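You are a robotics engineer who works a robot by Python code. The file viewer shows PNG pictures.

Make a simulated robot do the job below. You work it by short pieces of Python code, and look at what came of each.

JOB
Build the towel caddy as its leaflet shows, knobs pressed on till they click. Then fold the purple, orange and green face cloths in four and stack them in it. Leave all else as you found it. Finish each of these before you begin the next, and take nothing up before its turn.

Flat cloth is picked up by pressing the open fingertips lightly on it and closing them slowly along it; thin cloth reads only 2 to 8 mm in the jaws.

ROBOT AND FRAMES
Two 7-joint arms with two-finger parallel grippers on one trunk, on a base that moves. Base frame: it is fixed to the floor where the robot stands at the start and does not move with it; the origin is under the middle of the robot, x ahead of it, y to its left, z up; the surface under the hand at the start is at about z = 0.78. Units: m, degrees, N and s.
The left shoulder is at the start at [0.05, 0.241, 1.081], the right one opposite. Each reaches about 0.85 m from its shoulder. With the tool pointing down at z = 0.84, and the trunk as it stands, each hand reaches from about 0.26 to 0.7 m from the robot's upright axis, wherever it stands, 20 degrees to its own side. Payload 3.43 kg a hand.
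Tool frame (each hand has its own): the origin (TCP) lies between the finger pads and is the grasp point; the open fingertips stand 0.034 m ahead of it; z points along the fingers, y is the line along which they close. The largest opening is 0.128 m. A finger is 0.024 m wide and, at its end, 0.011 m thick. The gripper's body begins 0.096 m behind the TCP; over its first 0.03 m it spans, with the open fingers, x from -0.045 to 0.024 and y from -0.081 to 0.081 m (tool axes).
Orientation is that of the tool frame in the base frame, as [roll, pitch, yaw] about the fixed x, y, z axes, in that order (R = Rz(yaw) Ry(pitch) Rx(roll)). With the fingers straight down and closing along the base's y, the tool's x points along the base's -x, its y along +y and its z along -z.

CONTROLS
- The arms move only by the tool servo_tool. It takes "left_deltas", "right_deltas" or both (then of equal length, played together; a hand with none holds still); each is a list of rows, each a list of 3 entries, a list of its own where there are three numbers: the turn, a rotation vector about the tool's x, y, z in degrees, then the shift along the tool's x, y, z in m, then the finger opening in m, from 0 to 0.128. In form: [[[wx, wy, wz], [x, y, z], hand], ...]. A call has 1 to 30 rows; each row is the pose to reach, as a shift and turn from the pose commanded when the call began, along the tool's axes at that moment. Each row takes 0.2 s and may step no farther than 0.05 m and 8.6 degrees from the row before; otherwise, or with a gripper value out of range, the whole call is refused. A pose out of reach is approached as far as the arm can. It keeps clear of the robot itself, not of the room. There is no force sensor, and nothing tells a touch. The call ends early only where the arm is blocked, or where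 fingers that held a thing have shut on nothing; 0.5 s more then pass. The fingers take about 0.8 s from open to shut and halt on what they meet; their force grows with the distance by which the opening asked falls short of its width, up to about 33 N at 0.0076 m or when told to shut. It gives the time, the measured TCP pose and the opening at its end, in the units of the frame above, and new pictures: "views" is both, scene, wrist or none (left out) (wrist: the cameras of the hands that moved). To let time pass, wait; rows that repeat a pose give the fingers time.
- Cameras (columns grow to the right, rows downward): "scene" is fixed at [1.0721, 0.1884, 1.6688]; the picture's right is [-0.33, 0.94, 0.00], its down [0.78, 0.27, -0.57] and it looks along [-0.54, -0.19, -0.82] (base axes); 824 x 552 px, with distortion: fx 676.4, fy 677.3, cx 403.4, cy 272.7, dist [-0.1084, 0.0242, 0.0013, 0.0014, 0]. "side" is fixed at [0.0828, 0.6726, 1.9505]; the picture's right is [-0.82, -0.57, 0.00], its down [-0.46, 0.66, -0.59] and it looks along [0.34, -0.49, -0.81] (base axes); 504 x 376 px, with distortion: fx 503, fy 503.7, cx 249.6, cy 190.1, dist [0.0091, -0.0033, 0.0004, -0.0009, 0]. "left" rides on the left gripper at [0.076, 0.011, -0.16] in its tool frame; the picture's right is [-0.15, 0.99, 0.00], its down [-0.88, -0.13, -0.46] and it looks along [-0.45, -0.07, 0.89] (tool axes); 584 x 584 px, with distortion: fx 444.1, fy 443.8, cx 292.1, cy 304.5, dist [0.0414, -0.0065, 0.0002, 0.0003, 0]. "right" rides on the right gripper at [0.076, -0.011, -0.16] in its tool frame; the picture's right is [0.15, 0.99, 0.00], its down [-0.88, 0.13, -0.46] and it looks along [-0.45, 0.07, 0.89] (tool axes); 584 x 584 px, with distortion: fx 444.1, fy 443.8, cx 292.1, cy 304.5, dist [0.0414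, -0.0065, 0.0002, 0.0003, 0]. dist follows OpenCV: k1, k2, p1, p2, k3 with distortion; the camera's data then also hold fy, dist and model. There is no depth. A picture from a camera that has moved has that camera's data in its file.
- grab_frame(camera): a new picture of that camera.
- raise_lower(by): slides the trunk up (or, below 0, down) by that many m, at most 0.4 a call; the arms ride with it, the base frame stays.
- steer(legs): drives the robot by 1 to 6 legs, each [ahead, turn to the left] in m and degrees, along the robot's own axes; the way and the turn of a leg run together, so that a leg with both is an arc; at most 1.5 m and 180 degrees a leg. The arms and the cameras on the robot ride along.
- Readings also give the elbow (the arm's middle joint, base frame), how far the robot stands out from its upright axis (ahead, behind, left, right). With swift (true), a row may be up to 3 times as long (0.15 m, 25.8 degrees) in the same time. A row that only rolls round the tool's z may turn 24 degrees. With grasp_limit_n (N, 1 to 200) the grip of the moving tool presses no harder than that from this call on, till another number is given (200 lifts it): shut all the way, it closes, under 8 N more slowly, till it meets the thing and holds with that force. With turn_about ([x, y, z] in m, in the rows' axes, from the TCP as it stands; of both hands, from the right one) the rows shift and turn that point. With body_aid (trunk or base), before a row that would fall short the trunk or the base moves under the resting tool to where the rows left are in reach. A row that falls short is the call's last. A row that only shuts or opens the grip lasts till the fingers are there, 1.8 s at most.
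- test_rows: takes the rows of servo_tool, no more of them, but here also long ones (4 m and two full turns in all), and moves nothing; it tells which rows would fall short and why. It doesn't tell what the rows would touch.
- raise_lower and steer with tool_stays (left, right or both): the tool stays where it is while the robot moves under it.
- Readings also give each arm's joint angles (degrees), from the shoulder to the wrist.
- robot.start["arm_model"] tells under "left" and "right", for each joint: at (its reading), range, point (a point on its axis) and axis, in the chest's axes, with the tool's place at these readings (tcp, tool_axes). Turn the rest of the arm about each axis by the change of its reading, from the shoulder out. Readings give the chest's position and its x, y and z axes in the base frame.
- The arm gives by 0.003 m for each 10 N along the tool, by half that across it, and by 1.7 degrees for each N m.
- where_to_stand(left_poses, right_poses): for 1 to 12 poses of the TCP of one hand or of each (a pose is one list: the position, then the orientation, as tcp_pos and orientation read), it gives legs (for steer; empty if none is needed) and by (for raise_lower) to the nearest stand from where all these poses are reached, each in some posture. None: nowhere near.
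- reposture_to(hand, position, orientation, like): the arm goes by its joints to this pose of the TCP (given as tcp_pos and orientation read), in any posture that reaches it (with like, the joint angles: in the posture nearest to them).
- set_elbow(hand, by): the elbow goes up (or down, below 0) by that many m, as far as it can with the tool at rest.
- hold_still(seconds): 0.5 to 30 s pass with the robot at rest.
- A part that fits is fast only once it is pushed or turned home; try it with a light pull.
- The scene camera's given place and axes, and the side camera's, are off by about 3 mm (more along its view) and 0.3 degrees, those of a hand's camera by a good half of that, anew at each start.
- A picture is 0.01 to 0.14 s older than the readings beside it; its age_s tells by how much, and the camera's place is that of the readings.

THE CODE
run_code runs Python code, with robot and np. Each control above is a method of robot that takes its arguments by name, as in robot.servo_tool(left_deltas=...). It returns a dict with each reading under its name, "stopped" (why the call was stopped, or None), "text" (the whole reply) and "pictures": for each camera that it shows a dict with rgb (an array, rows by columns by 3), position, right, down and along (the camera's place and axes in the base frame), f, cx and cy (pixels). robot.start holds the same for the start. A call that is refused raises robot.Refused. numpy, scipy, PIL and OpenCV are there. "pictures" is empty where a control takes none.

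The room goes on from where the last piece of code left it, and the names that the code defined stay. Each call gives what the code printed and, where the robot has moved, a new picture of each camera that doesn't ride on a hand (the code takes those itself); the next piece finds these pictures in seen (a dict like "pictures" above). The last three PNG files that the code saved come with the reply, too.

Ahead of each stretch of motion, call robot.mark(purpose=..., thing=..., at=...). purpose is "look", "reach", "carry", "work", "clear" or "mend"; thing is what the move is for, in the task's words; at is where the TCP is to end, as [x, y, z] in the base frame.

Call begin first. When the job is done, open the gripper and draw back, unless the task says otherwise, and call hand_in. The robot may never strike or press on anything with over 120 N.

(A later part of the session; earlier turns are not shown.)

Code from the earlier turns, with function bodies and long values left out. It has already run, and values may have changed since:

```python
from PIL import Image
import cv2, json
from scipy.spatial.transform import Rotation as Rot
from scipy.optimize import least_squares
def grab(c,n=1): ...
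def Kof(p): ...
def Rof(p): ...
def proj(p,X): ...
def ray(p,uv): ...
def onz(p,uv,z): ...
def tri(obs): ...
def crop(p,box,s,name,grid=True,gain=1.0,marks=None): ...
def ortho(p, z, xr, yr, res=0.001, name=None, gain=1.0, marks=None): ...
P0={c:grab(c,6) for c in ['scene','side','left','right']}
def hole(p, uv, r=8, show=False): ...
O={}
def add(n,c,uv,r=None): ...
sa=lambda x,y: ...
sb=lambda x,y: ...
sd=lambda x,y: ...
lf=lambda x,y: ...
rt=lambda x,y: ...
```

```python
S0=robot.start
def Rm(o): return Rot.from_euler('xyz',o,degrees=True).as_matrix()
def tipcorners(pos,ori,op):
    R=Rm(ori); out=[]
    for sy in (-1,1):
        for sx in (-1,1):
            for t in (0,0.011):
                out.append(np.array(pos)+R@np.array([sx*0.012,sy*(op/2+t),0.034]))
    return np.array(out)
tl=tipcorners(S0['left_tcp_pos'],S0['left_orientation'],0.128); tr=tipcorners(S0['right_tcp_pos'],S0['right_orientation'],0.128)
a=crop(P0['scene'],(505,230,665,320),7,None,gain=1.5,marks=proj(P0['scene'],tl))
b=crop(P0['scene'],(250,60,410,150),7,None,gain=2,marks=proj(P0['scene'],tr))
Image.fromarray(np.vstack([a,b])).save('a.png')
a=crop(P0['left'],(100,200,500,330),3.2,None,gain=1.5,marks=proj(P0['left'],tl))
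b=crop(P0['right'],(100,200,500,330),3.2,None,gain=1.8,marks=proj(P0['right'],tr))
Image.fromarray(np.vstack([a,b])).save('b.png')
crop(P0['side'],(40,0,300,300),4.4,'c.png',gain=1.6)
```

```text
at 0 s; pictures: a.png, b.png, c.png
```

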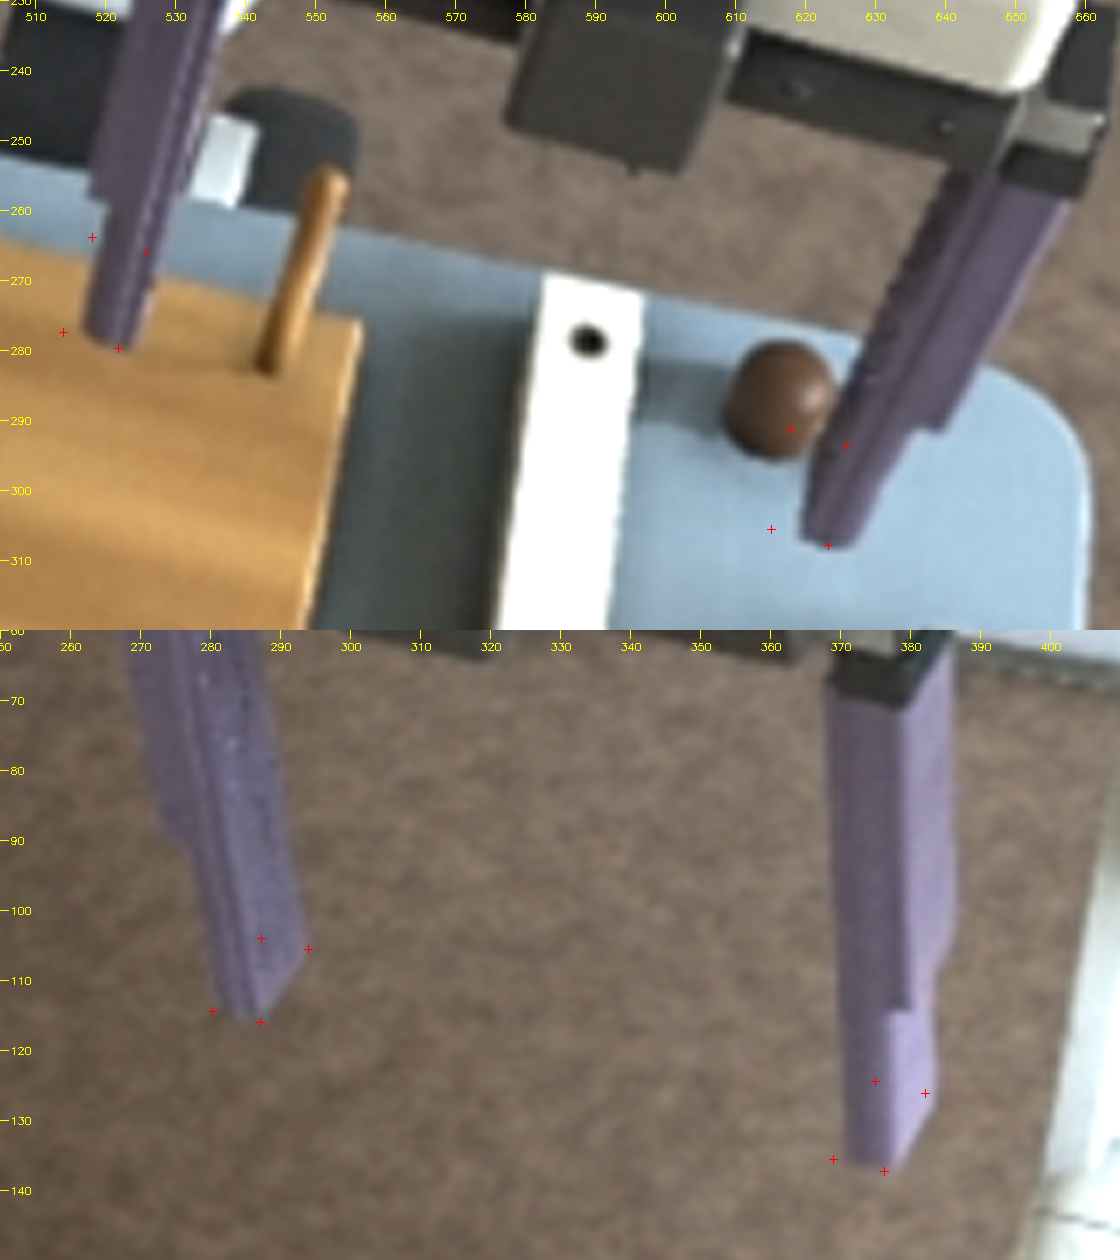

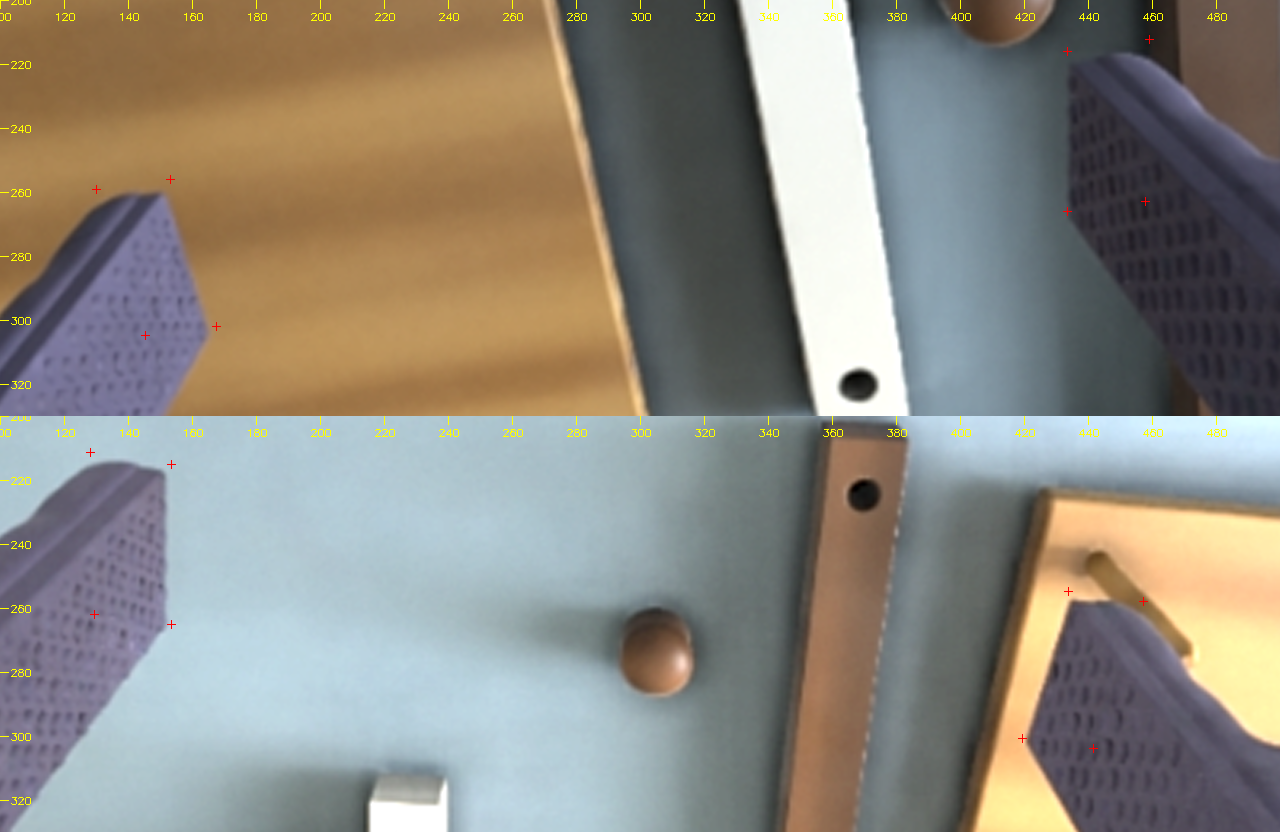

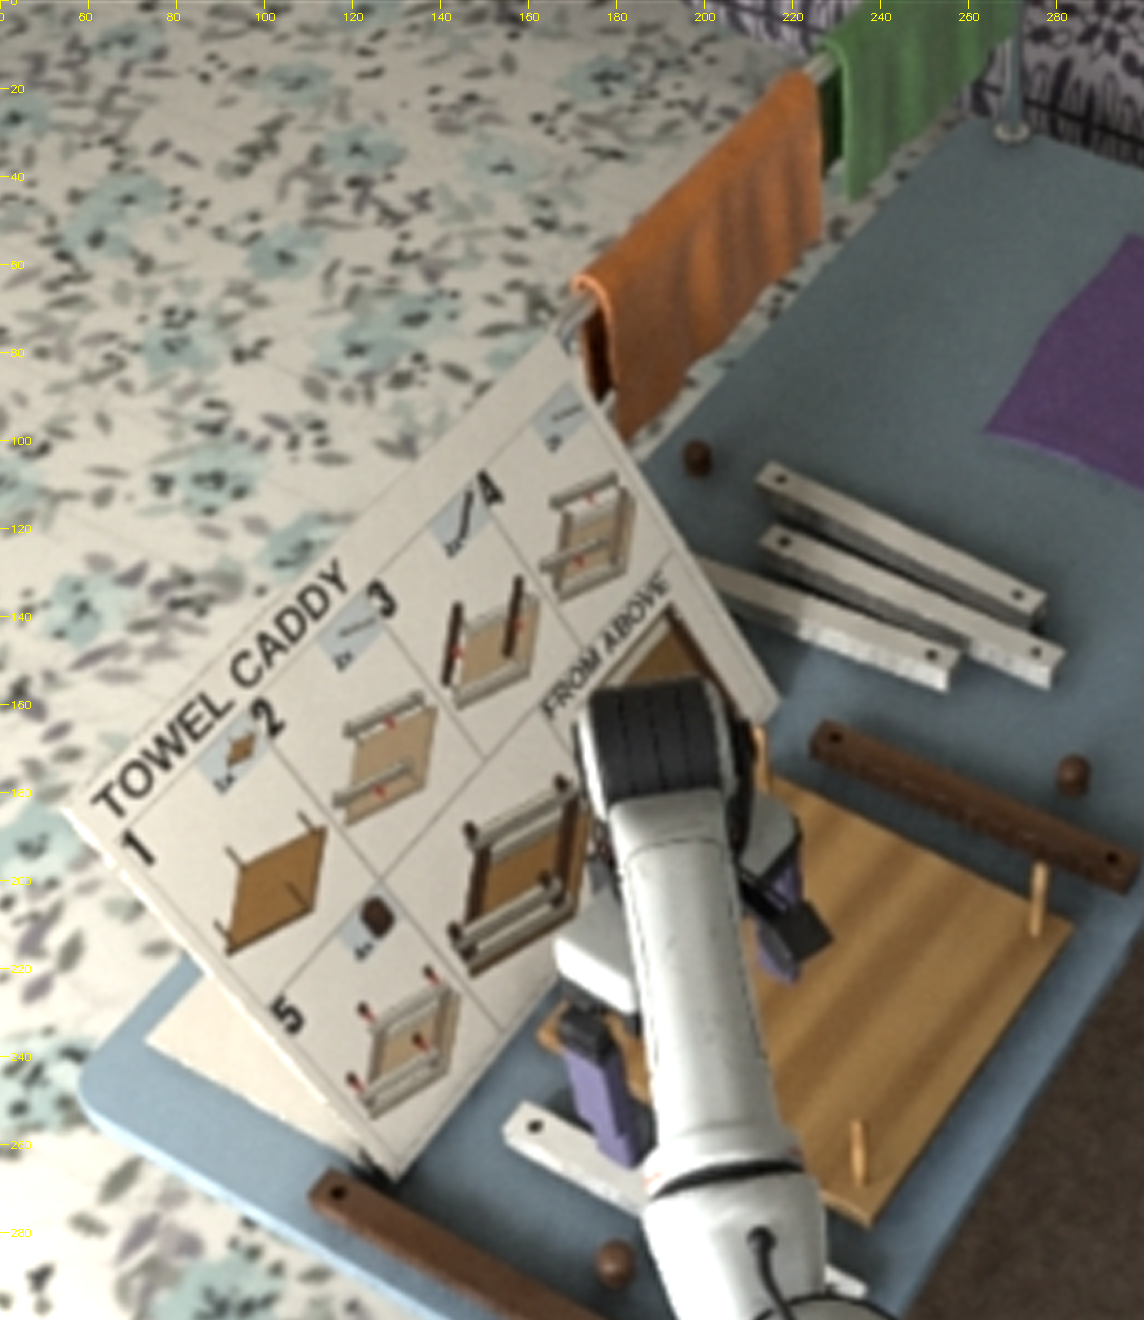

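```python
def tcp(r,h): return np.array(r[h+'_tcp_pos'],float),Rm(r[h+'_orientation'])
def grab(c,n=1):
    ims=[]
    for i in range(n):
        r=robot.grab_frame(camera=c); p=r['pictures'][c]; ims.append(p['rgb'].astype(np.float32))
    p=dict(p); p['fl']=np.mean(ims,0); p['rgb']=np.clip(p['fl'],0,255).astype(np.uint8); p['cam']=c
    p['tcp']={h:tcp(r,h) for h in ('left','right')}; p['op']={h:r[h+'_opening'] for h in ('left','right')}
    return p
r=robot.grab_frame(camera='left'); print(r['text'])
for c in P0:
    P0[c]['cam']=c; P0[c]['tcp']={h:tcp(S0,h) for h in ('left','right')}; P0[c]['op']={'left':0.128,'right':0.128}
CAL={c:np.zeros(6) for c in ['scene','side','left','right']}
def cal(p,C=None):
    # corrections are in the camera's own axes
    C=C or CAL; d=C[p['cam']]; q=dict(p)
    if 'raw' in p: pos,R=p['raw']
    else: pos,R=np.array(p['position']),Rof(p)
    q['raw']=(pos,R)
    R2=Rot.from_rotvec(d[3:]).as_matrix()@R
    q['position']=pos+R.T@d[:3]; q['right'],q['down'],q['along']=R2
    return q
OBS=[]   # (name, picture, uv, sigma)
for n,ob in O.items():
    for c,uv in ob:
        OBS.append((n,P0[c],uv,0.3 if n[0] in 'BW' else (1.0 if c!='left' else 1.5)))
TOBS=[]  # (hand, sx, sy, picture, uv, sigma)
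f=lambda x,y:(100+x/3.2,200+y/3.2)
TOBS+=[('left',1,-1,P0['left'],f(162,193),.7),('left',-1,-1,P0['left'],f(208,331),.7),('left',1,1,P0['left'],f(1070,63),.7),('left',-1,1,P0['left'],f(1070,216),.7)]
TOBS+=[('right',1,-1,P0['right'],f(165,54),.7),('right',-1,-1,P0['right'],f(165,214),.7),('right',1,1,P0['right'],f(1072,185),.7),('right',-1,1,P0['right'],f(1026,325),.7)]
TOBS+=[('left',-1,-1,P0['scene'],(523.6,280.1),.7),('left',-1,1,P0['scene'],(619.4,307.1),.7),('right',-1,-1,P0['scene'],(287.4,115.4),.7),('right',1,-1,P0['scene'],(294,105.4),.7),('right',-1,1,P0['scene'],(371,136.1),.7)]
PT={}
def BA(extra=None,verbose=True):
    global CAL,PT,G
    names=sorted({o[0] for o in OBS}); cams=['scene','side','left','right']
    X0=[]
    for n in names:
        ob=[(cal(o[1]),o[2]) for o in OBS if o[0]==n]
        X0.append(PT[n] if n in PT else (tri(ob)[0] if len(ob)>1 else onz(ob[0][0],ob[0][1],0.8)))
    g0=[0.0115,0.0,0.0335,0.205,0.80,0.80,0.87,0.795]
    x0=np.r_[np.concatenate([CAL[c] for c in cams]),g0,np.ravel(X0)]
    def unpack(x):
        return {c:x[6*i:6*i+6] for i,c in enumerate(cams)},x[24:32],dict(zip(names,x[32:].reshape(-1,3)))
    def res(x,split=False):
        C,g,X=unpack(x); out=[]; cache={}
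        def cp(p):
            if id(p) not in cache: cache[id(p)]=cal(p,C)
            return cache[id(p)]
        for n,p,uv,s in OBS: out.append((proj(cp(p),X[n])[0]-uv)/s)
        for h,sx,sy,p,uv,s in TOBS:
            t,R=p['tcp'][h]; out.append((proj(cp(p),t+R@[sx*g[0],sy*(p['op'][h]/2+g[1]),g[2]])[0]-uv)/s)
        if split: return out
        for c in cams:
            k=1 if c in('scene','side') else 0.55
            out.append(C[c]/(k*np.array([.002,.002,.004,.004,.004,.004])))
        out.append([(g[0]-0.0118)/0.0005,g[1]/0.0005,(g[2]-0.034)/0.0007])
        L=g[3]
        for b in ['B1','B2','W0','W1','W2','W3']:
            for e in 'nf':
                if b+e in X: out.append([(X[b+e][2]-g[4])/0.0002])
            if b+'n' in X and b+'f' in X: out.append([(np.linalg.norm(X[b+'n']-X[b+'f'])-L)/0.0002])
        for k in ['NR','NL','FR','FL']:
            out.append((X[k+'t']-X[k+'b'])[:2]/0.0002); out.append([(X[k+'t'][2]-g[6])/0.0003,(X[k+'b'][2]-g[7])/0.0005])
        for a,b,m in [('NR','NL',1),('NL','FL',1),('FL','FR',1),('FR','NR',1),('NR','FL',2**.5),('NL','FR',2**.5)]:
            out.append([(np.linalg.norm((X[a+'t']-X[b+'t'])[:2])-L*m)/0.0002])
        out.append([(g[5]-0.8)/1.])
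        if extra: out+=extra(X,g)
        return np.concatenate([np.ravel(o) for o in out])
    sol=least_squares(res,x0,loss='soft_l1',f_scale=2,x_scale=0.001)
    CAL,G,PT=unpack(sol.x)
    if verbose:
        print('cost',sol.cost,'G',G)
        for c in cams: print(c,CAL[c][:3]*1000,np.degrees(CAL[c][3:]))
        rs=res(sol.x,True)
        for o,r_ in zip(OBS+TOBS,rs):
            if np.abs(r_).max()>2: print('  big',o[0],(o[1]['cam'] if len(o)==4 else o[3]['cam']),r_*o[-1])
BA()
for n in PT: print(n,PT[n])
```

```text
taken
cost 18.279324696649326 G [0.0116 0.0009 0.0337 0.2041 0.799  0.8    0.8659 0.7948]
scene [-2.1841 -0.5943  6.5375] [-0.0543 -0.0197  0.0175]
side [ 0.6336  0.5835 -1.1075] [ 0.1851 -0.2413  0.0085]
left [ 0.4184 -1.0204 -0.6794] [-0.0356  0.0133 -0.0523]
right [ 0.3445 -0.7046 -0.506 ] [ 0.0276  0.0701 -0.0522]
B1f [ 0.6475 -0.0554  0.799 ]
B1n [ 0.4444 -0.0758  0.799 ]
B2f [0.687  0.3783 0.799 ]
B2n [0.4836 0.3614 0.799 ]
FLb [0.6489 0.2113 0.7948]
FLt [0.6489 0.2113 0.8659]
FRb [0.6595 0.0074 0.7949]
FRt [0.6594 0.0074 0.8659]
NLb [0.4451 0.2007 0.7949]
NLt [0.4451 0.2007 0.8659]
NRb [ 0.4555 -0.0031  0.7947]
NRt [ 0.4555 -0.0031  0.8659]
W0f [0.622  0.2815 0.799 ]
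W0n [0.4185 0.266  0.799 ]
W1n [ 0.636  -0.1519  0.799 ]
W2f [ 0.7823 -0.1798  0.799 ]
W2n [ 0.5787 -0.1947  0.799 ]
W3f [ 0.8216 -0.2285  0.799 ]
W3n [ 0.6175 -0.2314  0.799 ]
cFL [0.6656 0.2298 0.7933]
cNL [0.4271 0.2176 0.7937]
cNR [ 0.4395 -0.0219  0.7921]
at 0 s; pictures: none, as the robot has not moved
```

```python
C0={c:cal(P0[c]) for c in P0}
sc,si,lc,rc=[C0[c] for c in ['scene','side','left','right']]
s2=lambda x,y:(40+x/4.4,y/4.4)
print('leaf TL',tri([(sc,(672,500)),(si,s2(62,805))]))
print('leaf TR',tri([(sc,sb(782,782)),(si,s2(553,335))]))
print('leaf BL',tri([(sc,sa(1060,848)),(si,s2(397,1182)),(lc,lf(964,1062))]))
print('leaf BR',tri([(sc,sb(1020,728)),(si,s2(779,708))]))
print('orange top left end',tri([(sc,sb(612,772)),(si,s2(583,277))]))
print('orange near low left',tri([(sc,sb(717,917)),(si,s2(626,446))]))
print('post foot L',onz(sc,sb(846,1072),0.783)); print('post foot R',onz(si,s2(1012,131),0.783))
print('K1',tri([(sc,sb(1073,345)),(si,s2(1074,776)),(rc,rt(543,363))]))
print('K2',tri([(sc,sa(1048,517)),(si,s2(614,1262)),(lc,lf(845,588))]))
print('K3',onz(sc,sa(1073,288),0.793))
print('K4',tri([(sc,sb(521,997)),(si,s2(697,457))]))
for n,uv in dict(a=sb(208,105),b=sb(631,179),c=sb(416,597)).items(): print('purple',onz(sc,uv,0.784))
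for uv in [sd(733,235),sd(591,431),sd(912,551),sd(1035,340)]: print('purple side',onz(si,uv,0.784))
print(tri([(sc,sb(416,597)),(si,sd(591,431))]),tri([(sc,sb(631,179)),(si,sd(912,551))]))
# rail corners
print('B1 near top corners',onz(rc,[rt(734,127),rt(817,130)],0.799))
print('W2 near top corners',onz(rc,[rt(230,526),rt(308,529)],0.799))
print('W0 far top corners',onz(lc,[lf(683,1019),lf(764,1004)],0.799))
print('B2 near top corners',onz(lc,[lf(998,269),lf(1107,241)],0.799))
for z in (0.778,0.78,0.782): print(z,onz(lc,lf(970,266),z),onz(rc,[rt(724,112),rt(804,113),rt(240,497),rt(313,501)],z))
a=ortho(si,0.78,(0.3,1.0),(-0.85,0.5),0.001,'a.png',gain=1.7)
crop(P0['scene'],(140,380,300,510),8,'b.png',gain=1.5)
```

```text
leaf TL (array([0.8237, 0.3612, 1.0472]), [0.0007, 0.0007])
leaf TR (array([ 0.8533, -0.0588,  1.0405]), [0.0002, 0.0002])
leaf BL (array([0.672 , 0.3499, 0.7847]), [0.0005, 0.0009, 0.001])
leaf BR (array([ 0.7038, -0.0689,  0.7793]), [0.0017, 0.0017])
orange top left end (array([ 0.8701, -0.1092,  1.0435]), [0.0009, 0.0009])
orange near low left (array([ 0.8615, -0.1142,  0.8988]), [0.0014, 0.0014])
post foot L [ 0.873  -0.0765  0.783 ]
post foot R [ 0.9172 -0.6854  0.783 ]
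K1 (array([ 0.5039, -0.1254,  0.7888]), [0.0002, 0.0006, 0.0005])
K2 (array([0.5321, 0.3193, 0.7899]), [0.0001, 0.0004, 0.0004])
K3 [0.4157 0.3107 0.793 ]
K4 (array([ 0.8926, -0.2188,  0.7886]), [0.0006, 0.0006])
purple [ 0.506 -0.656  0.784]
purple [ 0.4768 -0.3953  0.784 ]
purple [ 0.7388 -0.3669  0.784 ]
purple side [ 0.764  -0.6246  0.784 ]
purple side [ 0.7335 -0.3691  0.784 ]
purple side [ 0.4752 -0.398   0.784 ]
purple side [ 0.5044 -0.651   0.784 ]
(array([ 0.7363, -0.3718,  0.7788]), [0.0015, 0.0015]) (array([ 0.4755, -0.3973,  0.7831]), [0.0012, 0.0012])
B1 near top corners [[ 0.4292 -0.0887  0.799 ]
 [ 0.427  -0.0678  0.799 ]]
W2 near top corners [[ 0.5633 -0.2068  0.799 ]
 [ 0.561  -0.1846  0.799 ]]
W0 far top corners [[0.6385 0.2719 0.799 ]
 [0.6369 0.2935 0.799 ]]
B2 near top corners [[0.4688 0.349  0.799 ]
 [0.4672 0.3703 0.799 ]]
0.778 [0.4689 0.35   0.778 ] [[ 0.4306 -0.0882  0.778 ]
 [ 0.4279 -0.0672  0.778 ]
 [ 0.565  -0.2069  0.778 ]
 [ 0.5632 -0.1852  0.778 ]]
0.78 [0.4687 0.3494 0.78  ] [[ 0.4302 -0.0885  0.78  ]
 [ 0.4274 -0.0676  0.78  ]
 [ 0.5639 -0.2067  0.78  ]
 [ 0.5621 -0.1851  0.78  ]]
0.782 [0.4686 0.3488 0.782 ] [[ 0.4297 -0.0889  0.782 ]
 [ 0.427  -0.0681  0.782 ]
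 [ 0.5628 -0.2065  0.782 ]
 [ 0.561  -0.185   0.782 ]]
at 0 s; pictures: a.png, b.png
```

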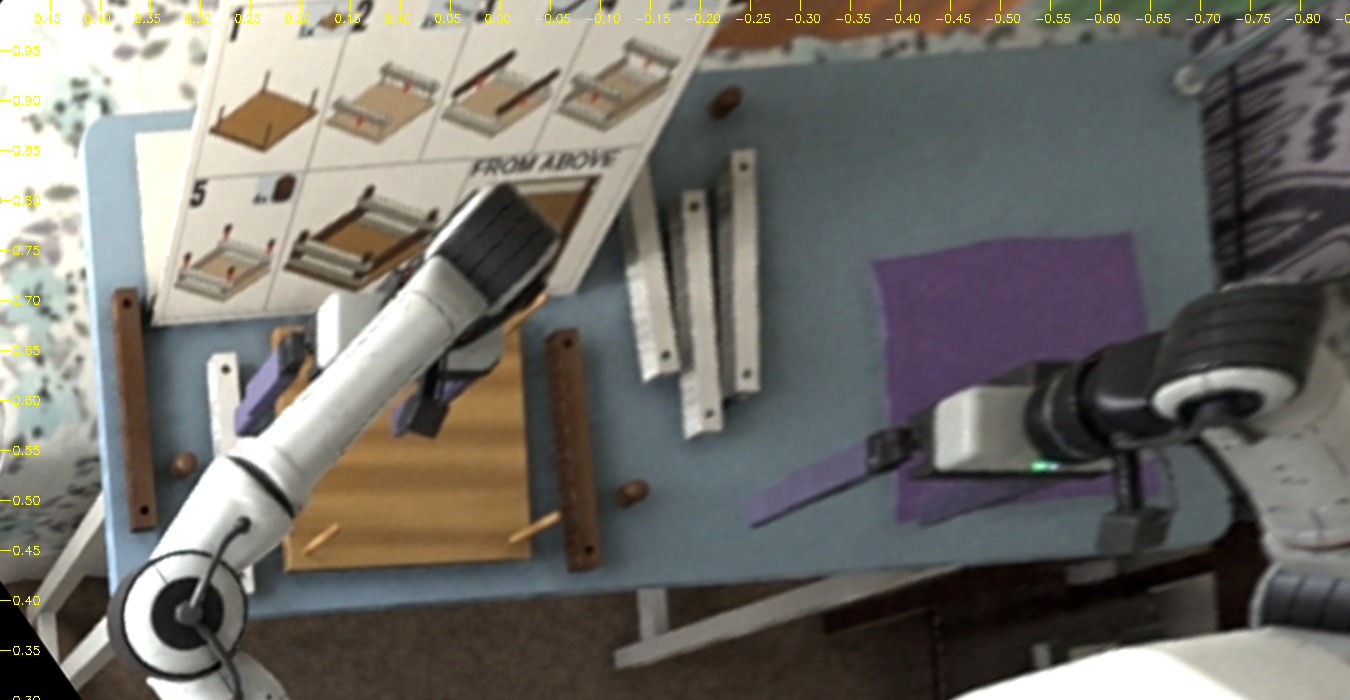

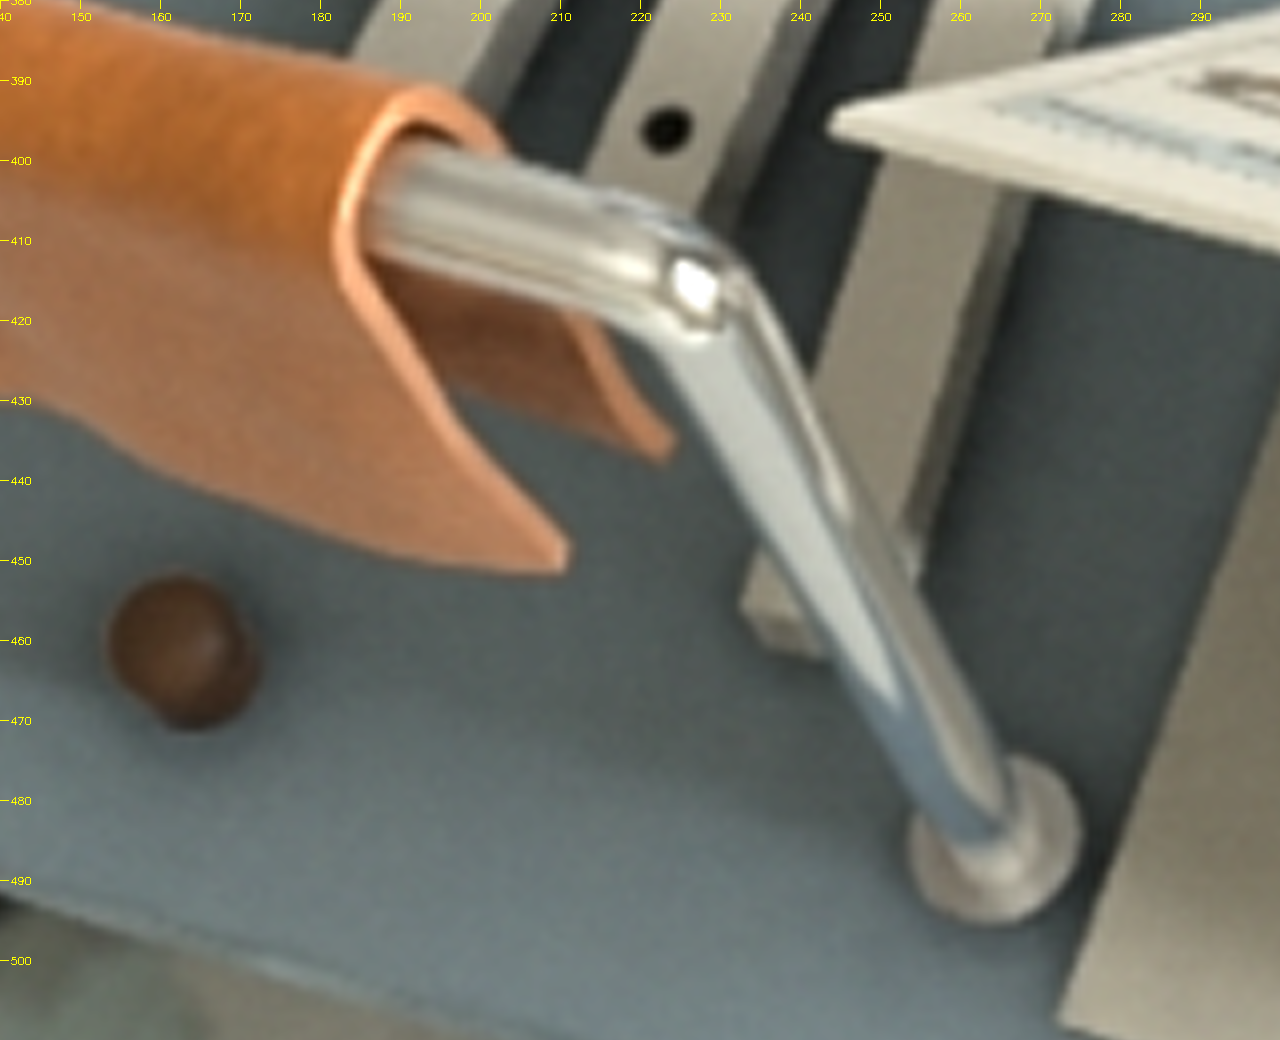

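```python
crop(P0['scene'],(0,0,700,300),1.9,'a.png',gain=1.8)
crop(P0['side'],(0,0,504,376),2.6,'b.png',gain=2.0)
crop(P0['right'],(0,0,584,260),2.3,'c.png',gain=1.6)
print('legs (right cam) floor',onz(rc,[(90,122),(85,118),(0,130),(0,148),(468,150),(476,146),(584,184)],0.03))
```

```text
legs (right cam) floor [[ 0.507  -0.6273  0.03  ]
 [ 0.4999 -0.6383  0.03  ]
 [ 0.559  -0.8389  0.03  ]
 [ 0.6014 -0.8455  0.03  ]
 [ 0.4355  0.2899  0.03  ]
 [ 0.4239  0.3061  0.03  ]
 [ 0.4752  0.6042  0.03  ]]
at 0 s; pictures: a.png, b.png, c.png
```

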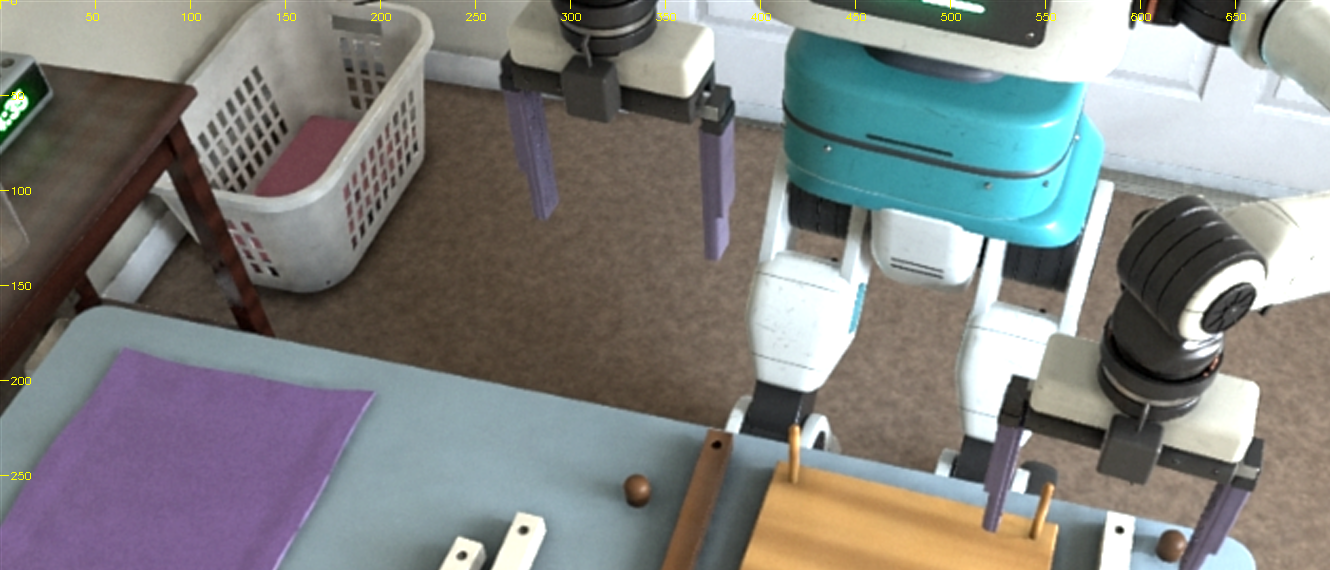

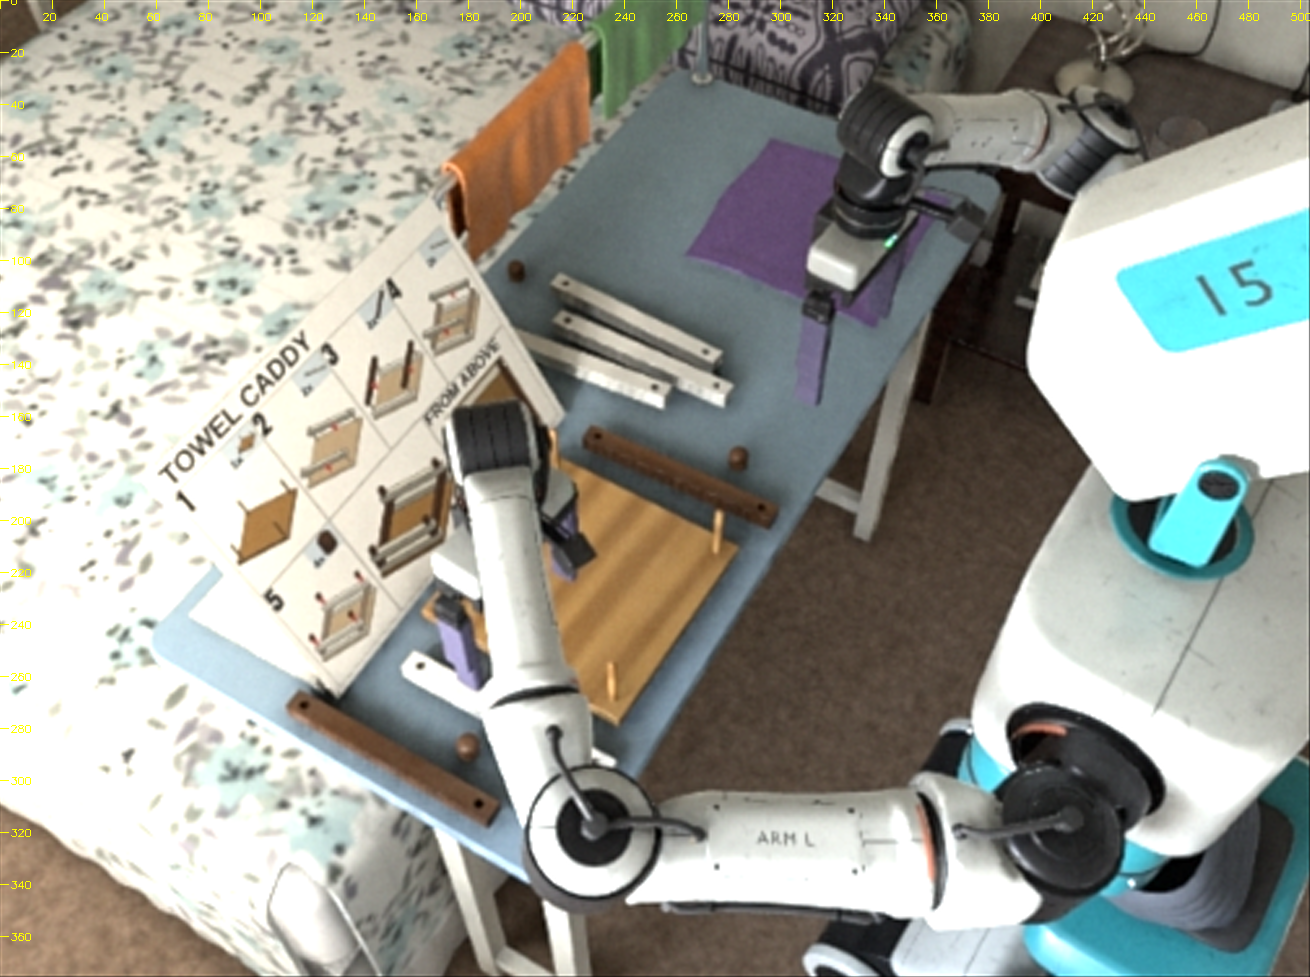

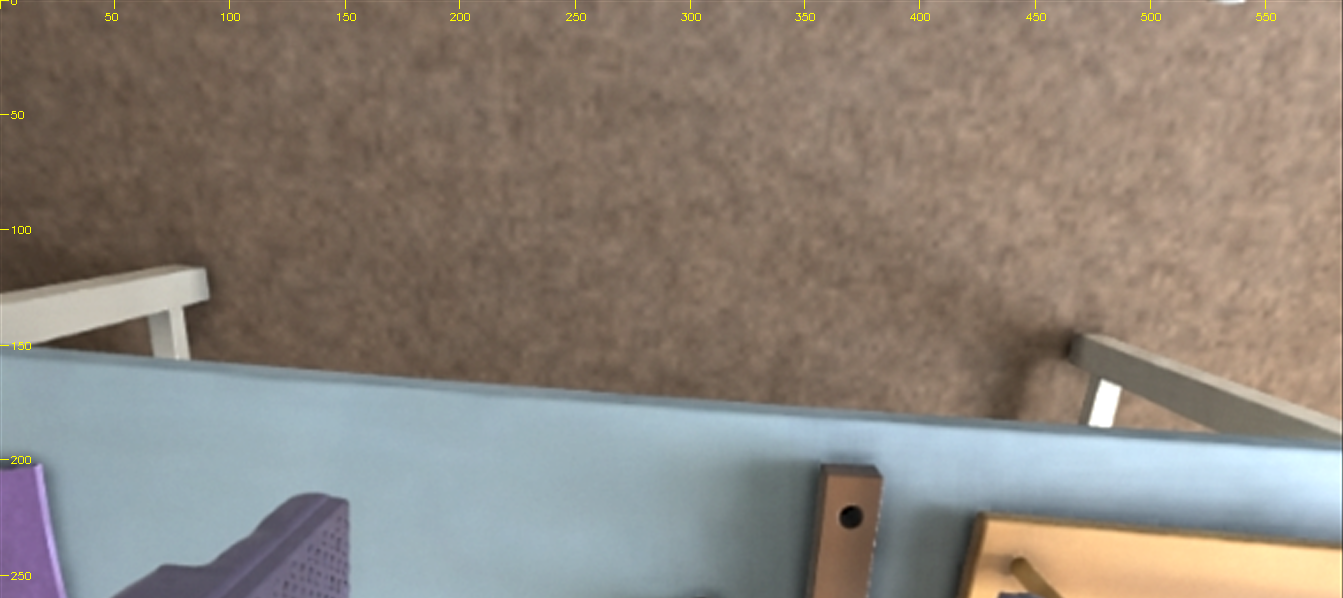

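```python
print('bedside foot',onz(si,(356,153),0.0))
for z in (0.55,0.62,0.7,0.78): print('bedside corner',z,onz(sc,(101,47),z),'edge',onz(sc,(0,185),z),'lamp',onz(si,(421,31),z),'glass',onz(si,(455,50),z+0.1))
for z in (0.3,0.4,0.5,0.6): print('knee',z,onz(sc,(418,200),z),onz(si,(366,280),z))
print('teal front',[onz(sc,(480,110),z) for z in (0.6,0.7,0.8)])
print('basket',onz(sc,(165,153),0.0),onz(sc,(165,100),0.3))
print('table edge',onz(sc,[(60,162),(200,190),(400,230),(600,273)],0.781))
AM=S0['arm_model']
def fk(h,q,chest=None,allp=False):
    m=AM[h]; R=np.eye(3); t=np.zeros(3); pts=[]; axs=[]
    for i in range(7):
        a=np.array(m['axis'][i]); a=a/np.linalg.norm(a); p=np.array(m['point'][i])
        pts.append(R@p+t); axs.append(R@a)
        Ri=Rot.from_rotvec(a*np.radians(q[i]-m['at'][i])).as_matrix()
        t=R@(p-Ri@p)+t; R=R@Ri
    P=R@np.array(m['tcp'])+t; RR=R@np.array(m['tool_axes']).T
    if chest is not None:
        cp,cR=chest; P=cp+cR@P; RR=cR@RR; pts=[cp+cR@p for p in pts]; axs=[cR@a for a in axs]
    return (P,RR,np.array(pts),np.array(axs)) if allp else (P,RR)
def chestof(x,y,hd,z=1.0809): return np.array([x,y,z]),Rot.from_euler('z',hd,degrees=True).as_matrix()
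def ik(h,P,R,q0,chest,it=80):
    q=np.array(q0,float); rg=np.array(AM[h]['range'])
    mid=rg.mean(1); half=(rg[:,1]-rg[:,0])/2
    for k in range(it):
        p,r,pts,axs=fk(h,q,chest,True)
        e=np.r_[P-p,0.3*Rot.from_matrix(R@r.T).as_rotvec()]
        if np.linalg.norm(e)<1e-4: break
        J=np.vstack([np.cross(axs,p-pts).T,0.3*axs.T])
        w=np.clip(1.02-np.abs((q-mid)/half)**6,0.02,1); Jw=J*w
        dq=w*(Jw.T@np.linalg.solve(Jw@Jw.T+1e-4*np.eye(6),e))
        dq=np.degrees(dq); dq*=min(1,10/np.abs(dq).max())
        q=np.clip(q+dq,rg[:,0],rg[:,1])
    return q,np.linalg.norm(e),pts[3]
def Rd(yaw=0,tilt=0,roll=0):
    # fingers down; yaw about vertical (0: camera toward -x); tilt leans the fingers toward the yawed +x; roll leans them toward the yawed +y
    return Rot.from_euler('z',yaw,degrees=True).as_matrix()@Rot.from_euler('y',-tilt,degrees=True).as_matrix()@Rot.from_euler('x',roll,degrees=True).as_matrix()@np.diag([-1.,1,-1])
for base in [(0.13,0,0),(0.17,0,0)]:
    ch=chestof(*base); print(base)
    for h,lst in dict(left=[('W0',(0.52,0.274,0.82),4),('near-86',(0.45,0.099,0.83),-87),('near93',(0.45,0.099,0.83),93),('far-86',(0.654,0.109,0.83),-87),('B2',(0.585,0.37,0.82),5),('K3',(0.416,0.311,0.82),0)],right=[('W3',(0.71,-0.23,0.82),1),('far93',(0.654,0.12,0.83),93),('far-87',(0.654,0.1,0.83),-87),('near93',(0.45,0.12,0.83),93),('near-87',(0.45,0.1,0.83),-87),('W1',(0.73,-0.135,0.82),9)]).items():
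        for n,p,yw in lst:
            q=AM[h]['at']
            for s in np.linspace(0,1,6)[1:]:
                p0=fk(h,AM[h]['at'],ch)[0]; q,e,el=ik(h,p0+(np.array(p)-p0)*s,Rd(yw*s),q,ch)
            print(h,n,np.round(q),round(e,4),el)
```

```text
bedside foot [ 0.5687 -1.002   0.    ]
bedside corner 0.55 [-0.0987 -1.094   0.55  ] edge [ 0.4112 -1.0284  0.55  ] lamp [ 0.5226 -1.3347  0.55  ] glass [ 0.3295 -1.1543  0.65  ]
bedside corner 0.62 [-0.0253 -1.0137  0.62  ] edge [ 0.4525 -0.9521  0.62  ] lamp [ 0.5006 -1.2344  0.62  ] glass [ 0.3162 -1.056   0.72  ]
bedside corner 0.7 [ 0.0585 -0.9218  0.7   ] edge [ 0.4998 -0.865   0.7   ] lamp [ 0.4754 -1.1198  0.7   ] glass [ 0.3009 -0.9436  0.8   ]
bedside corner 0.78 [ 0.1424 -0.8299  0.78  ] edge [ 0.547  -0.7778  0.78  ] lamp [ 0.4502 -1.0051  0.78  ] glass [ 0.2857 -0.8312  0.88  ]
knee 0.3 [-0.0587 -0.1638  0.3   ] [ 0.1877 -0.2309  0.3   ]
knee 0.4 [ 0.024  -0.1382  0.4   ] [ 0.1813 -0.1761  0.4   ]
knee 0.5 [ 0.1067 -0.1127  0.5   ] [ 0.1749 -0.1214  0.5   ]
knee 0.6 [ 0.1894 -0.0871  0.6   ] [ 0.1685 -0.0666  0.6   ]
teal front [array([-0.1192, -0.0381,  0.6   ]), array([-0.0075, -0.0172,  0.7   ]), array([0.1042, 0.0038, 0.8   ])]
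basket [-0.228  -1.1425  0.    ] [-0.1929 -1.0244  0.3   ]
table edge [[ 0.463  -0.7006  0.781 ]
 [ 0.4407 -0.4109  0.781 ]
 [ 0.411  -0.0484  0.781 ]
 [ 0.388   0.2826  0.781 ]]
(0.13, 0, 0)
left W0 [  81.   64.  -84.  119.  -95.   90. -120.] 0.0 [0.3339 0.5101 1.0584]
left near-86 [  96.   33.  -99.  128.  -90.   82. -172.] 0.0046 [0.4488 0.3948 1.1066]
left near93 [ 84.  34. -88. 128. -94.  92.   6.] 0.0 [0.4461 0.3995 1.0561]
left far-86 [ 115.   22. -127.  104.  -89.   59. -172.] 0.1214 [0.4561 0.3612 1.1575]
left B2 [  81.   66.  -84.   99.  -94.   89. -142.] 0.0 [0.3225 0.5165 1.0617]
left K3 [  79.   84.  -85.  140.  -95.   87. -124.] 0.0 [0.2311 0.5475 1.0731]
right W3 [  60.   17.  -31.   67. -141.  115. -159.] 0.0 [ 0.4467 -0.3224  0.944 ]
right far93 [  92.   -3.  -97.   78.  -99.   79. -172.] 0.1325 [ 0.4841 -0.2     1.1293]
right far-87 [  70.  -23.  -42.   42. -146.  106.  -46.] 0.0001 [ 0.4477 -0.1076  0.997 ]
right near93 [  90.   -8.  -93.   93.  -90.   87. -172.] 0.002 [ 0.4843 -0.1784  1.0816]
right near-87 [  63.   -9.  -70.   97. -117.  115.    1.] 0.0 [ 0.453  -0.1763  0.9476]
right W1 [  62.   -1.  -22.   54. -159.  114. -169.] 0.0 [ 0.4628 -0.2269  0.9532]
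(0.17, 0, 0)
left W0 [  80.   69.  -85.  128.  -95.   89. -116.] 0.0 [0.3506 0.5223 1.0608]
left near-86 [  82.   34.  -86.  135.  -95.   94. -166.] 0.0001 [0.4864 0.3967 1.0444]
left near93 [ 85.  34. -88. 135. -94.  92.  14.] 0.0 [0.4875 0.3972 1.0559]
left far-86 [ 112.   25. -121.  109.  -90.   64. -172.] 0.0978 [0.4966 0.3695 1.1401]
left B2 [  81.   73.  -84.  109.  -93.   88. -139.] 0.0 [0.3311 0.5308 1.0652]
left K3 [  75.   89.  -82.  144.  -95.   86. -125.] 0.0141 [0.2434 0.5509 1.0775]
right W3 [  57.   26.  -39.   81. -128.  115. -149.] 0.0 [ 0.4677 -0.3657  0.9408]
right far93 [  90.   -3.  -94.   80.  -99.   83. -172.] 0.1123 [ 0.5255 -0.2022  1.1219]
right far-87 [  61.  -21.  -42.   58. -150.  115.  -41.] 0.0 [ 0.4752 -0.1153  0.9561]
right near93 [  62.  -13.  -73.   99. -116.  115. -172.] 0.0001 [ 0.4868 -0.154   0.9478]
right near-87 [  63.   -9.  -73.  103. -114.  115.   10.] 0.0 [ 0.4918 -0.1728  0.9468]
right W1 [  60.   10.  -39.   70. -137.  115. -154.] 0.0 [ 0.495  -0.2846  0.943 ]
at 0 s; pictures: none, as the robot has not moved
```

```python
def trypose(h,p,R,ch,q=None,n=6):
    q=AM[h]['at'] if q is None else q
    p0,R0=fk(h,q,ch); rv=Rot.from_matrix(R@R0.T).as_rotvec()
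    for s in np.linspace(0,1,n+1)[1:]:
        q,e,el=ik(h,p0+(np.array(p)-p0)*s,Rot.from_rotvec(rv*s).as_matrix()@R0,q,ch)
    return q,e,el
for base in [(0.19,-0.25,0),(0.2,-0.3,0)]:
    ch=chestof(*base); print(base)
    for h,lst in dict(left=[('W0',(0.50,0.272,0.82),Rd(4)),('near93',(0.45,0.08,0.83),Rd(93)),('near93hi',(0.45,0.08,0.93),Rd(93)),('far93',(0.654,0.09,0.83),Rd(93)),('far93hi',(0.654,0.09,0.93),Rd(93)),('B2',(0.565,0.368,0.82),Rd(5)),('B2hi',(0.565,0.368,0.93),Rd(5)),('K3',(0.416,0.311,0.82),Rd(0)),('K2',(0.532,0.32,0.82),Rd(0)),('FL',(0.649,0.211,0.9),Rd(0)),('W3',(0.70,-0.23,0.82),Rd(1)),('W1',(0.72,-0.135,0.82),Rd(9)),('B1',(0.53,-0.067,0.82),Rd(5)),('K1',(0.504,-0.125,0.82),Rd(0)),('K4',(0.877,-0.219,0.81),Rd(0,45)),('pNL',(0.49,-0.41,0.815),Rd(0)),('pFL',(0.72,-0.385,0.815),Rd(0))],right=[('pFR',(0.75,-0.61,0.815),Rd(0)),('pNR',(0.52,-0.64,0.815),Rd(0)),('K4',(0.877,-0.219,0.81),Rd(20,45))]).items():
        for n,p,R in lst:
            q,e,el=trypose(h,p,R,ch)
            print(h,n,np.round(q),round(e,4),el)
```

```text
(0.19, -0.25, 0)
left W0 [  81.  101.  -87.  110.  -90.   84. -167.] 0.0 [0.2023 0.2994 1.0877]
left near93 [ 83.  92. -87. 144. -93.  87. -36.] 0.0001 [0.2476 0.3017 1.0811]
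left near93hi [103.  90. -81. 141. -72. 104. -34.] 0.0 [0.2612 0.301  1.0891]
left far93 [ 84.  62. -84.  99. -93.  90. -50.] 0.0001 [0.4028 0.2552 1.0649]
left far93hi [ 98.  61. -85.  97. -85. 101. -50.] 0.0 [0.4076 0.2515 1.1059]
left B2 [ 139.   88. -145.   87.  -92.   84. -172.] 0.0381 [0.2658 0.3007 1.0855]
left B2hi [ 155.   86. -144.   85.  -90.  101. -172.] 0.0425 [0.2682 0.2997 1.1034]
left K3 [  63.  116.  -78.  119.  -89.   74. -172.] 0.0314 [0.1318 0.2803 1.1154]
left K2 [  53.   96.  -61.  100.  -90.   82. -172.] 0.0241 [0.2344 0.3013 1.0975]
left FL [  92.   71.  -83.   88.  -90.   99. -163.] 0.0 [0.3598 0.2777 1.0881]
left W3 [  84.   11.  -86.   74.  -96.   91. -116.] 0.0 [0.547  0.0288 1.052 ]
left W1 [  84.   24.  -85.   79.  -96.   91. -116.] 0.0 [0.5302 0.0981 1.0521]
left B1 [ 81.  52. -86. 129. -96.  91. -97.] 0.0 [0.4461 0.2217 1.051 ]
left K1 [ 82.  40. -87. 131. -96.  92. -89.] 0.0 [0.488  0.1751 1.0463]
left K4 [  80.   10.  -94.   69. -141.   63. -106.] 0.0 [0.5435 0.0266 1.025 ]
left pNL [ 84. -16. -90.  86. -96.  91. -78.] 0.0 [ 0.531  -0.1122  1.0479]
left pFL [  86.  -23.  -90.   30.  -93.   87. -127.] 0.0092 [ 0.5169 -0.1484  1.0636]
right pFR [  55.   30.  -24.   69. -139.  115. -171.] 0.0001 [ 0.4724 -0.6413  0.9397]
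right pNR [   5.   60.    6.  125. -110.  115. -150.] 0.0 [ 0.2725 -0.7612  0.9309]
right K4 [  53.   -3.  -43.   65. -164.   65. -157.] 0.0 [ 0.4947 -0.4616  0.9054]
(0.2, -0.3, 0)
left W0 [  75.  103.  -83.  104.  -90.   82. -172.] 0.0149 [0.204 0.248 1.096]
left near93 [ 83. 103. -88. 141. -92.  86. -49.] 0.0 [0.2015 0.248  1.0873]
left near93hi [103.  99. -81. 138. -75. 106. -47.] 0.0 [0.2188 0.2502 1.0769]
left far93 [ 84.  68. -84.  98. -92.  90. -57.] 0.0001 [0.3835 0.2213 1.0677]
left far93hi [ 98.  67. -85.  96. -85. 102. -57.] 0.0 [0.3894 0.2179 1.1028]
left B2 [  -3.   97.  -10.   84.  -88.   76. -172.] 0.0672 [0.2664 0.2506 1.1023]
left B2hi [ 159.   87. -147.   82.  -94.  101. -172.] 0.0755 [0.275  0.2503 1.0989]
left K3 [  58.  116.  -77.  114.  -91.   71. -172.] 0.0604 [0.161  0.2256 1.1686]
left K2 [  41.   99.  -52.   97.  -90.   78. -172.] 0.0537 [0.2385 0.2499 1.113 ]
left FL [  93.   74.  -83.   83.  -90.   99. -172.] 0.0001 [0.3531 0.2341 1.0881]
left W3 [  84.   20.  -86.   83.  -96.   91. -116.] 0.0 [0.5466 0.0285 1.0507]
left W1 [  84.   32.  -85.   85.  -96.   91. -119.] 0.0 [0.521  0.0903 1.0521]
left B1 [  81.   63.  -85.  133.  -96.   90. -105.] 0.0 [0.4077 0.2077 1.0566]
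left K1 [ 81.  52. -86. 136. -96.  92. -95.] 0.0 [0.4559 0.1717 1.0498]
left K4 [  79.   20.  -92.   78. -142.   63. -107.] 0.0001 [0.5428 0.0267 1.0224]
left pNL [ 83.  -7. -90.  99. -97.  92. -74.] 0.0 [ 0.5532 -0.1161  1.0449]
left pFL [  85.  -11.  -87.   48.  -97.   90. -121.] 0.0 [ 0.5494 -0.1375  1.055 ]
right pFR [  55.   30.  -30.   76. -133.  115. -161.] 0.0 [ 0.4829 -0.6881  0.9372]
right pNR [  12.   60.   -5.  131. -109.  115. -138.] 0.0 [ 0.3017 -0.8079  0.9304]
right K4 [  56.   -7.  -50.   59. -164.   63. -150.] 0.0001 [ 0.5118 -0.4861  0.923 ]
at 0 s; pictures: none, as the robot has not moved
```

```python
from scipy.spatial.transform import Slerp
LAST=dict(S0)
CMD={h:[np.array(S0[h+'_tcp_pos'],float),Rm(S0[h+'_orientation']),0.128] for h in ('left','right')}
def sync(r,hands=('left','right')):
    global LAST
    LAST=r
    for h in hands:
        CMD[h][0],CMD[h][1]=tcp(r,h)
def show(r,hands=('left','right')):
    print('t',r['t'],'stopped',r['stopped'])
    for h in hands:
        p,R=tcp(r,h)
        print(' ',h,p,r[h+'_orientation'],'op',r[h+'_opening'],'err mm',np.round((p-CMD[h][0])*1000,1),'deg',np.round(np.degrees(Rot.from_matrix(R@CMD[h][1].T).as_rotvec()),2),'q',r[h+'_joint angles'],'el',r[h+'_elbow'])
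def dense(start,wps,blend=0.04,N=60):
    # wps: (pos, R or None, opening or None); corners rounded
    Ps=[np.array(start[0],float)];Rs=[start[1]];Os=[start[2]]
    for w in wps:
        Ps.append(Ps[-1] if w[0] is None else np.array(w[0],float)); Rs.append(Rs[-1] if len(w)<2 or w[1] is None else w[1]); Os.append(Os[-1] if len(w)<3 or w[2] is None else w[2])
    n=len(Ps)-1; u=np.linspace(0,n,n*N+1); Ps=np.array(Ps)
    pos=np.stack([np.interp(u,np.arange(n+1),Ps[:,k]) for k in range(3)],1)
    for i in range(1,n):
        la=np.linalg.norm(Ps[i]-Ps[i-1]); lb=np.linalg.norm(Ps[i+1]-Ps[i])
        if min(la,lb)<1e-5: continue
        bl=blend[i-1] if np.ndim(blend) else blend
        if bl<=0: continue
        fa=min(0.5,bl/la); fb=min(0.5,bl/lb)
        A=Ps[i]+(Ps[i-1]-Ps[i])*fa; B=Ps[i]+(Ps[i+1]-Ps[i])*fb
        m=(u>=i-fa)&(u<=i+fb); t=np.where(u[m]<i,0.5*(u[m]-(i-fa))/fa,0.5+0.5*(u[m]-i)/fb)[:,None]
        pos[m]=(1-t)**2*A+2*t*(1-t)*Ps[i]+t**2*B
    rot=Slerp(np.arange(n+1),Rot.from_matrix(np.array(Rs)))(u)
    return u,pos,rot,np.interp(u,np.arange(n+1),Os)
def plan(left=None,right=None,v=0.22,w=40,blend=0.04,vend=None,acc=0.5):
    D={h:dense(CMD[h],wp,blend) for h,wp in (('left',left),('right',right)) if wp is not None}
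    M=max(len(d[0]) for d in D.values())
    u0=next(iter(D.values()))[0]; assert all(len(d[0])==M for d in D.values())
    vs=np.array(v)[np.minimum(u0[:-1].astype(int),len(v)-1)] if np.ndim(v) else np.full(M-1,v)
    ds=np.zeros(M-1)
    for u,pos,rot,op in D.values():
        dl=np.linalg.norm(np.diff(pos,axis=0),axis=1); da=np.degrees((rot[1:]*rot[:-1].inv()).magnitude())
        ds=np.maximum(ds,np.maximum(np.maximum(dl,da/w*vs),np.abs(np.diff(op))/0.15*vs))
    ds=np.maximum(ds,1e-7)
    vv=np.minimum(np.r_[vs,vs[-1]],np.r_[vs[0],vs]); vv[0]=min(vv[0],0.05); vv[-1]=min(vv[-1],vend or 0.04)
    for i in range(1,M): vv[i]=min(vv[i],np.sqrt(vv[i-1]**2+2*acc*ds[i-1]))
    for i in range(M-2,-1,-1): vv[i]=min(vv[i],np.sqrt(vv[i+1]**2+2*acc*ds[i]))
    T=np.r_[0,np.cumsum(ds/(0.5*(vv[1:]+vv[:-1])))]
    n=max(1,int(np.ceil(T[-1]/0.2-1e-6))); tt=np.linspace(0,T[-1],n+1)[1:]
    out={}
    for h,(u,pos,rot,op) in D.items():
        rr=Slerp(T,rot)(np.minimum(tt,T[-1])).as_matrix()
        out[h]=[(np.array([np.interp(t,T,pos[:,k]) for k in range(3)]),rr[i],float(np.interp(t,T,op))) for i,t in enumerate(tt)]
    return out
def torows(h,poses):
    p0,R0,_=CMD[h]
    return [[np.degrees(Rot.from_matrix(R0.T@R).as_rotvec()).round(4).tolist(),(R0.T@(p-p0)).round(6).tolist(),round(float(np.clip(o,0,0.128)),5)] for p,R,o in poses]
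def play(pl,quiet=False,**kw):
    global LAST
    n=len(next(iter(pl.values()))); k=int(np.ceil(n/30)); idx=np.linspace(0,n,k+1).round().astype(int)
    for a,b in zip(idx[:-1],idx[1:]):
        r=robot.servo_tool(**{h+'_deltas':torows(h,ps[a:b]) for h,ps in pl.items()},**kw); LAST=r
        for h,ps in pl.items(): CMD[h]=[ps[b-1][0].copy(),ps[b-1][1].copy(),ps[b-1][2]]
        if r['stopped']:
            print('STOPPED',r['text']); show(r,pl.keys()); sync(r,pl.keys()); raise RuntimeError('stopped')
    if not quiet: print('rows',n,end=' '); show(r,pl.keys())
    return r
def test(pl):
    n=len(next(iter(pl.values()))); idx=np.unique(np.linspace(0,n-1,min(n,30)).round().astype(int))
    r=robot.test_rows(**{h+'_deltas':torows(h,[ps[i] for i in idx]) for h,ps in pl.items()}); print('rows',n,r['text']); return r
def move(left=None,right=None,v=0.22,w=40,blend=0.04,vend=None,quiet=False,**kw):
    return play(plan(left,right,v,w,blend,vend),quiet,**kw)
def grip(h,o,n=1,**kw):
    hs=[h] if isinstance(h,str) else h
    return play({x:[(CMD[x][0],CMD[x][1],o)]*n for x in hs},**kw)
pl=plan(left=[((0.44,0.08,0.96),Rd(0),0.06)],right=[((0.40,-0.26,1.03),Rd(0),None)])
test(pl)
robot.mark(purpose='reach',thing='white rail',at=[0.64,-0.22,0.96])
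r=play(pl)
r=robot.steer(legs=[[0,-75],[0.195,0],[0.2,75]])
print(r['text']); sync(r)
```

```text
rows 6 every row is in reach
rows 6 t 1.7 stopped None
  left [0.4397 0.0802 0.9601] [-180.0, 0.2, -179.8] op 0.0597 err mm [-0.3  0.2  0.1] deg [ 0.  -0.2  0.2] q [99.9, 25.1, -81.7, 96.4, -79.6, 101.2, -106.9] el [0.334, 0.355, 1.134]
  right [ 0.3994 -0.2598  1.0304] [179.9, 0.0, -179.9] op 0.1281 err mm [-0.6  0.2  0.4] deg [0.1 0.  0.1] q [114.2, 54.9, -85.3, 106.7, -68.6, 108.8, -124.0] el [0.227, -0.483, 1.162]
t: 9.8
left_tcp_pos: [0.6336, -0.2452, 0.9602]
left_orientation: [-179.9, 0.1, 178.2]
left_opening: 0.0597
left_joint angles: [99.8, 25.2, -81.6, 96.3, -79.6, 101.3, -107.0]
left_elbow: [0.538, 0.034, 1.133]
right_tcp_pos: [0.5818, -0.5841, 1.03]
right_orientation: [179.8, 0.0, 178.0]
right_opening: 0.1281
right_joint angles: [114.0, 55.0, -85.1, 106.7, -68.8, 108.8, -124.1]
right_elbow: [0.401, -0.801, 1.161]
trunk travel left (down, up): [-0.252, 0.149]
robot x, y, heading: [0.1913, -0.312, -2.2]
stands out: [0.48, 0.28, 0.42, 0.55]
chest position: [0.1911, -0.3099, 1.081]
chest axes: [[0.9994, -0.0351, 0.0], [0.0351, 0.9994, 0.0001], [0.0, -0.0001, 1.0]]
at 10 s; pictures: scene, side
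```

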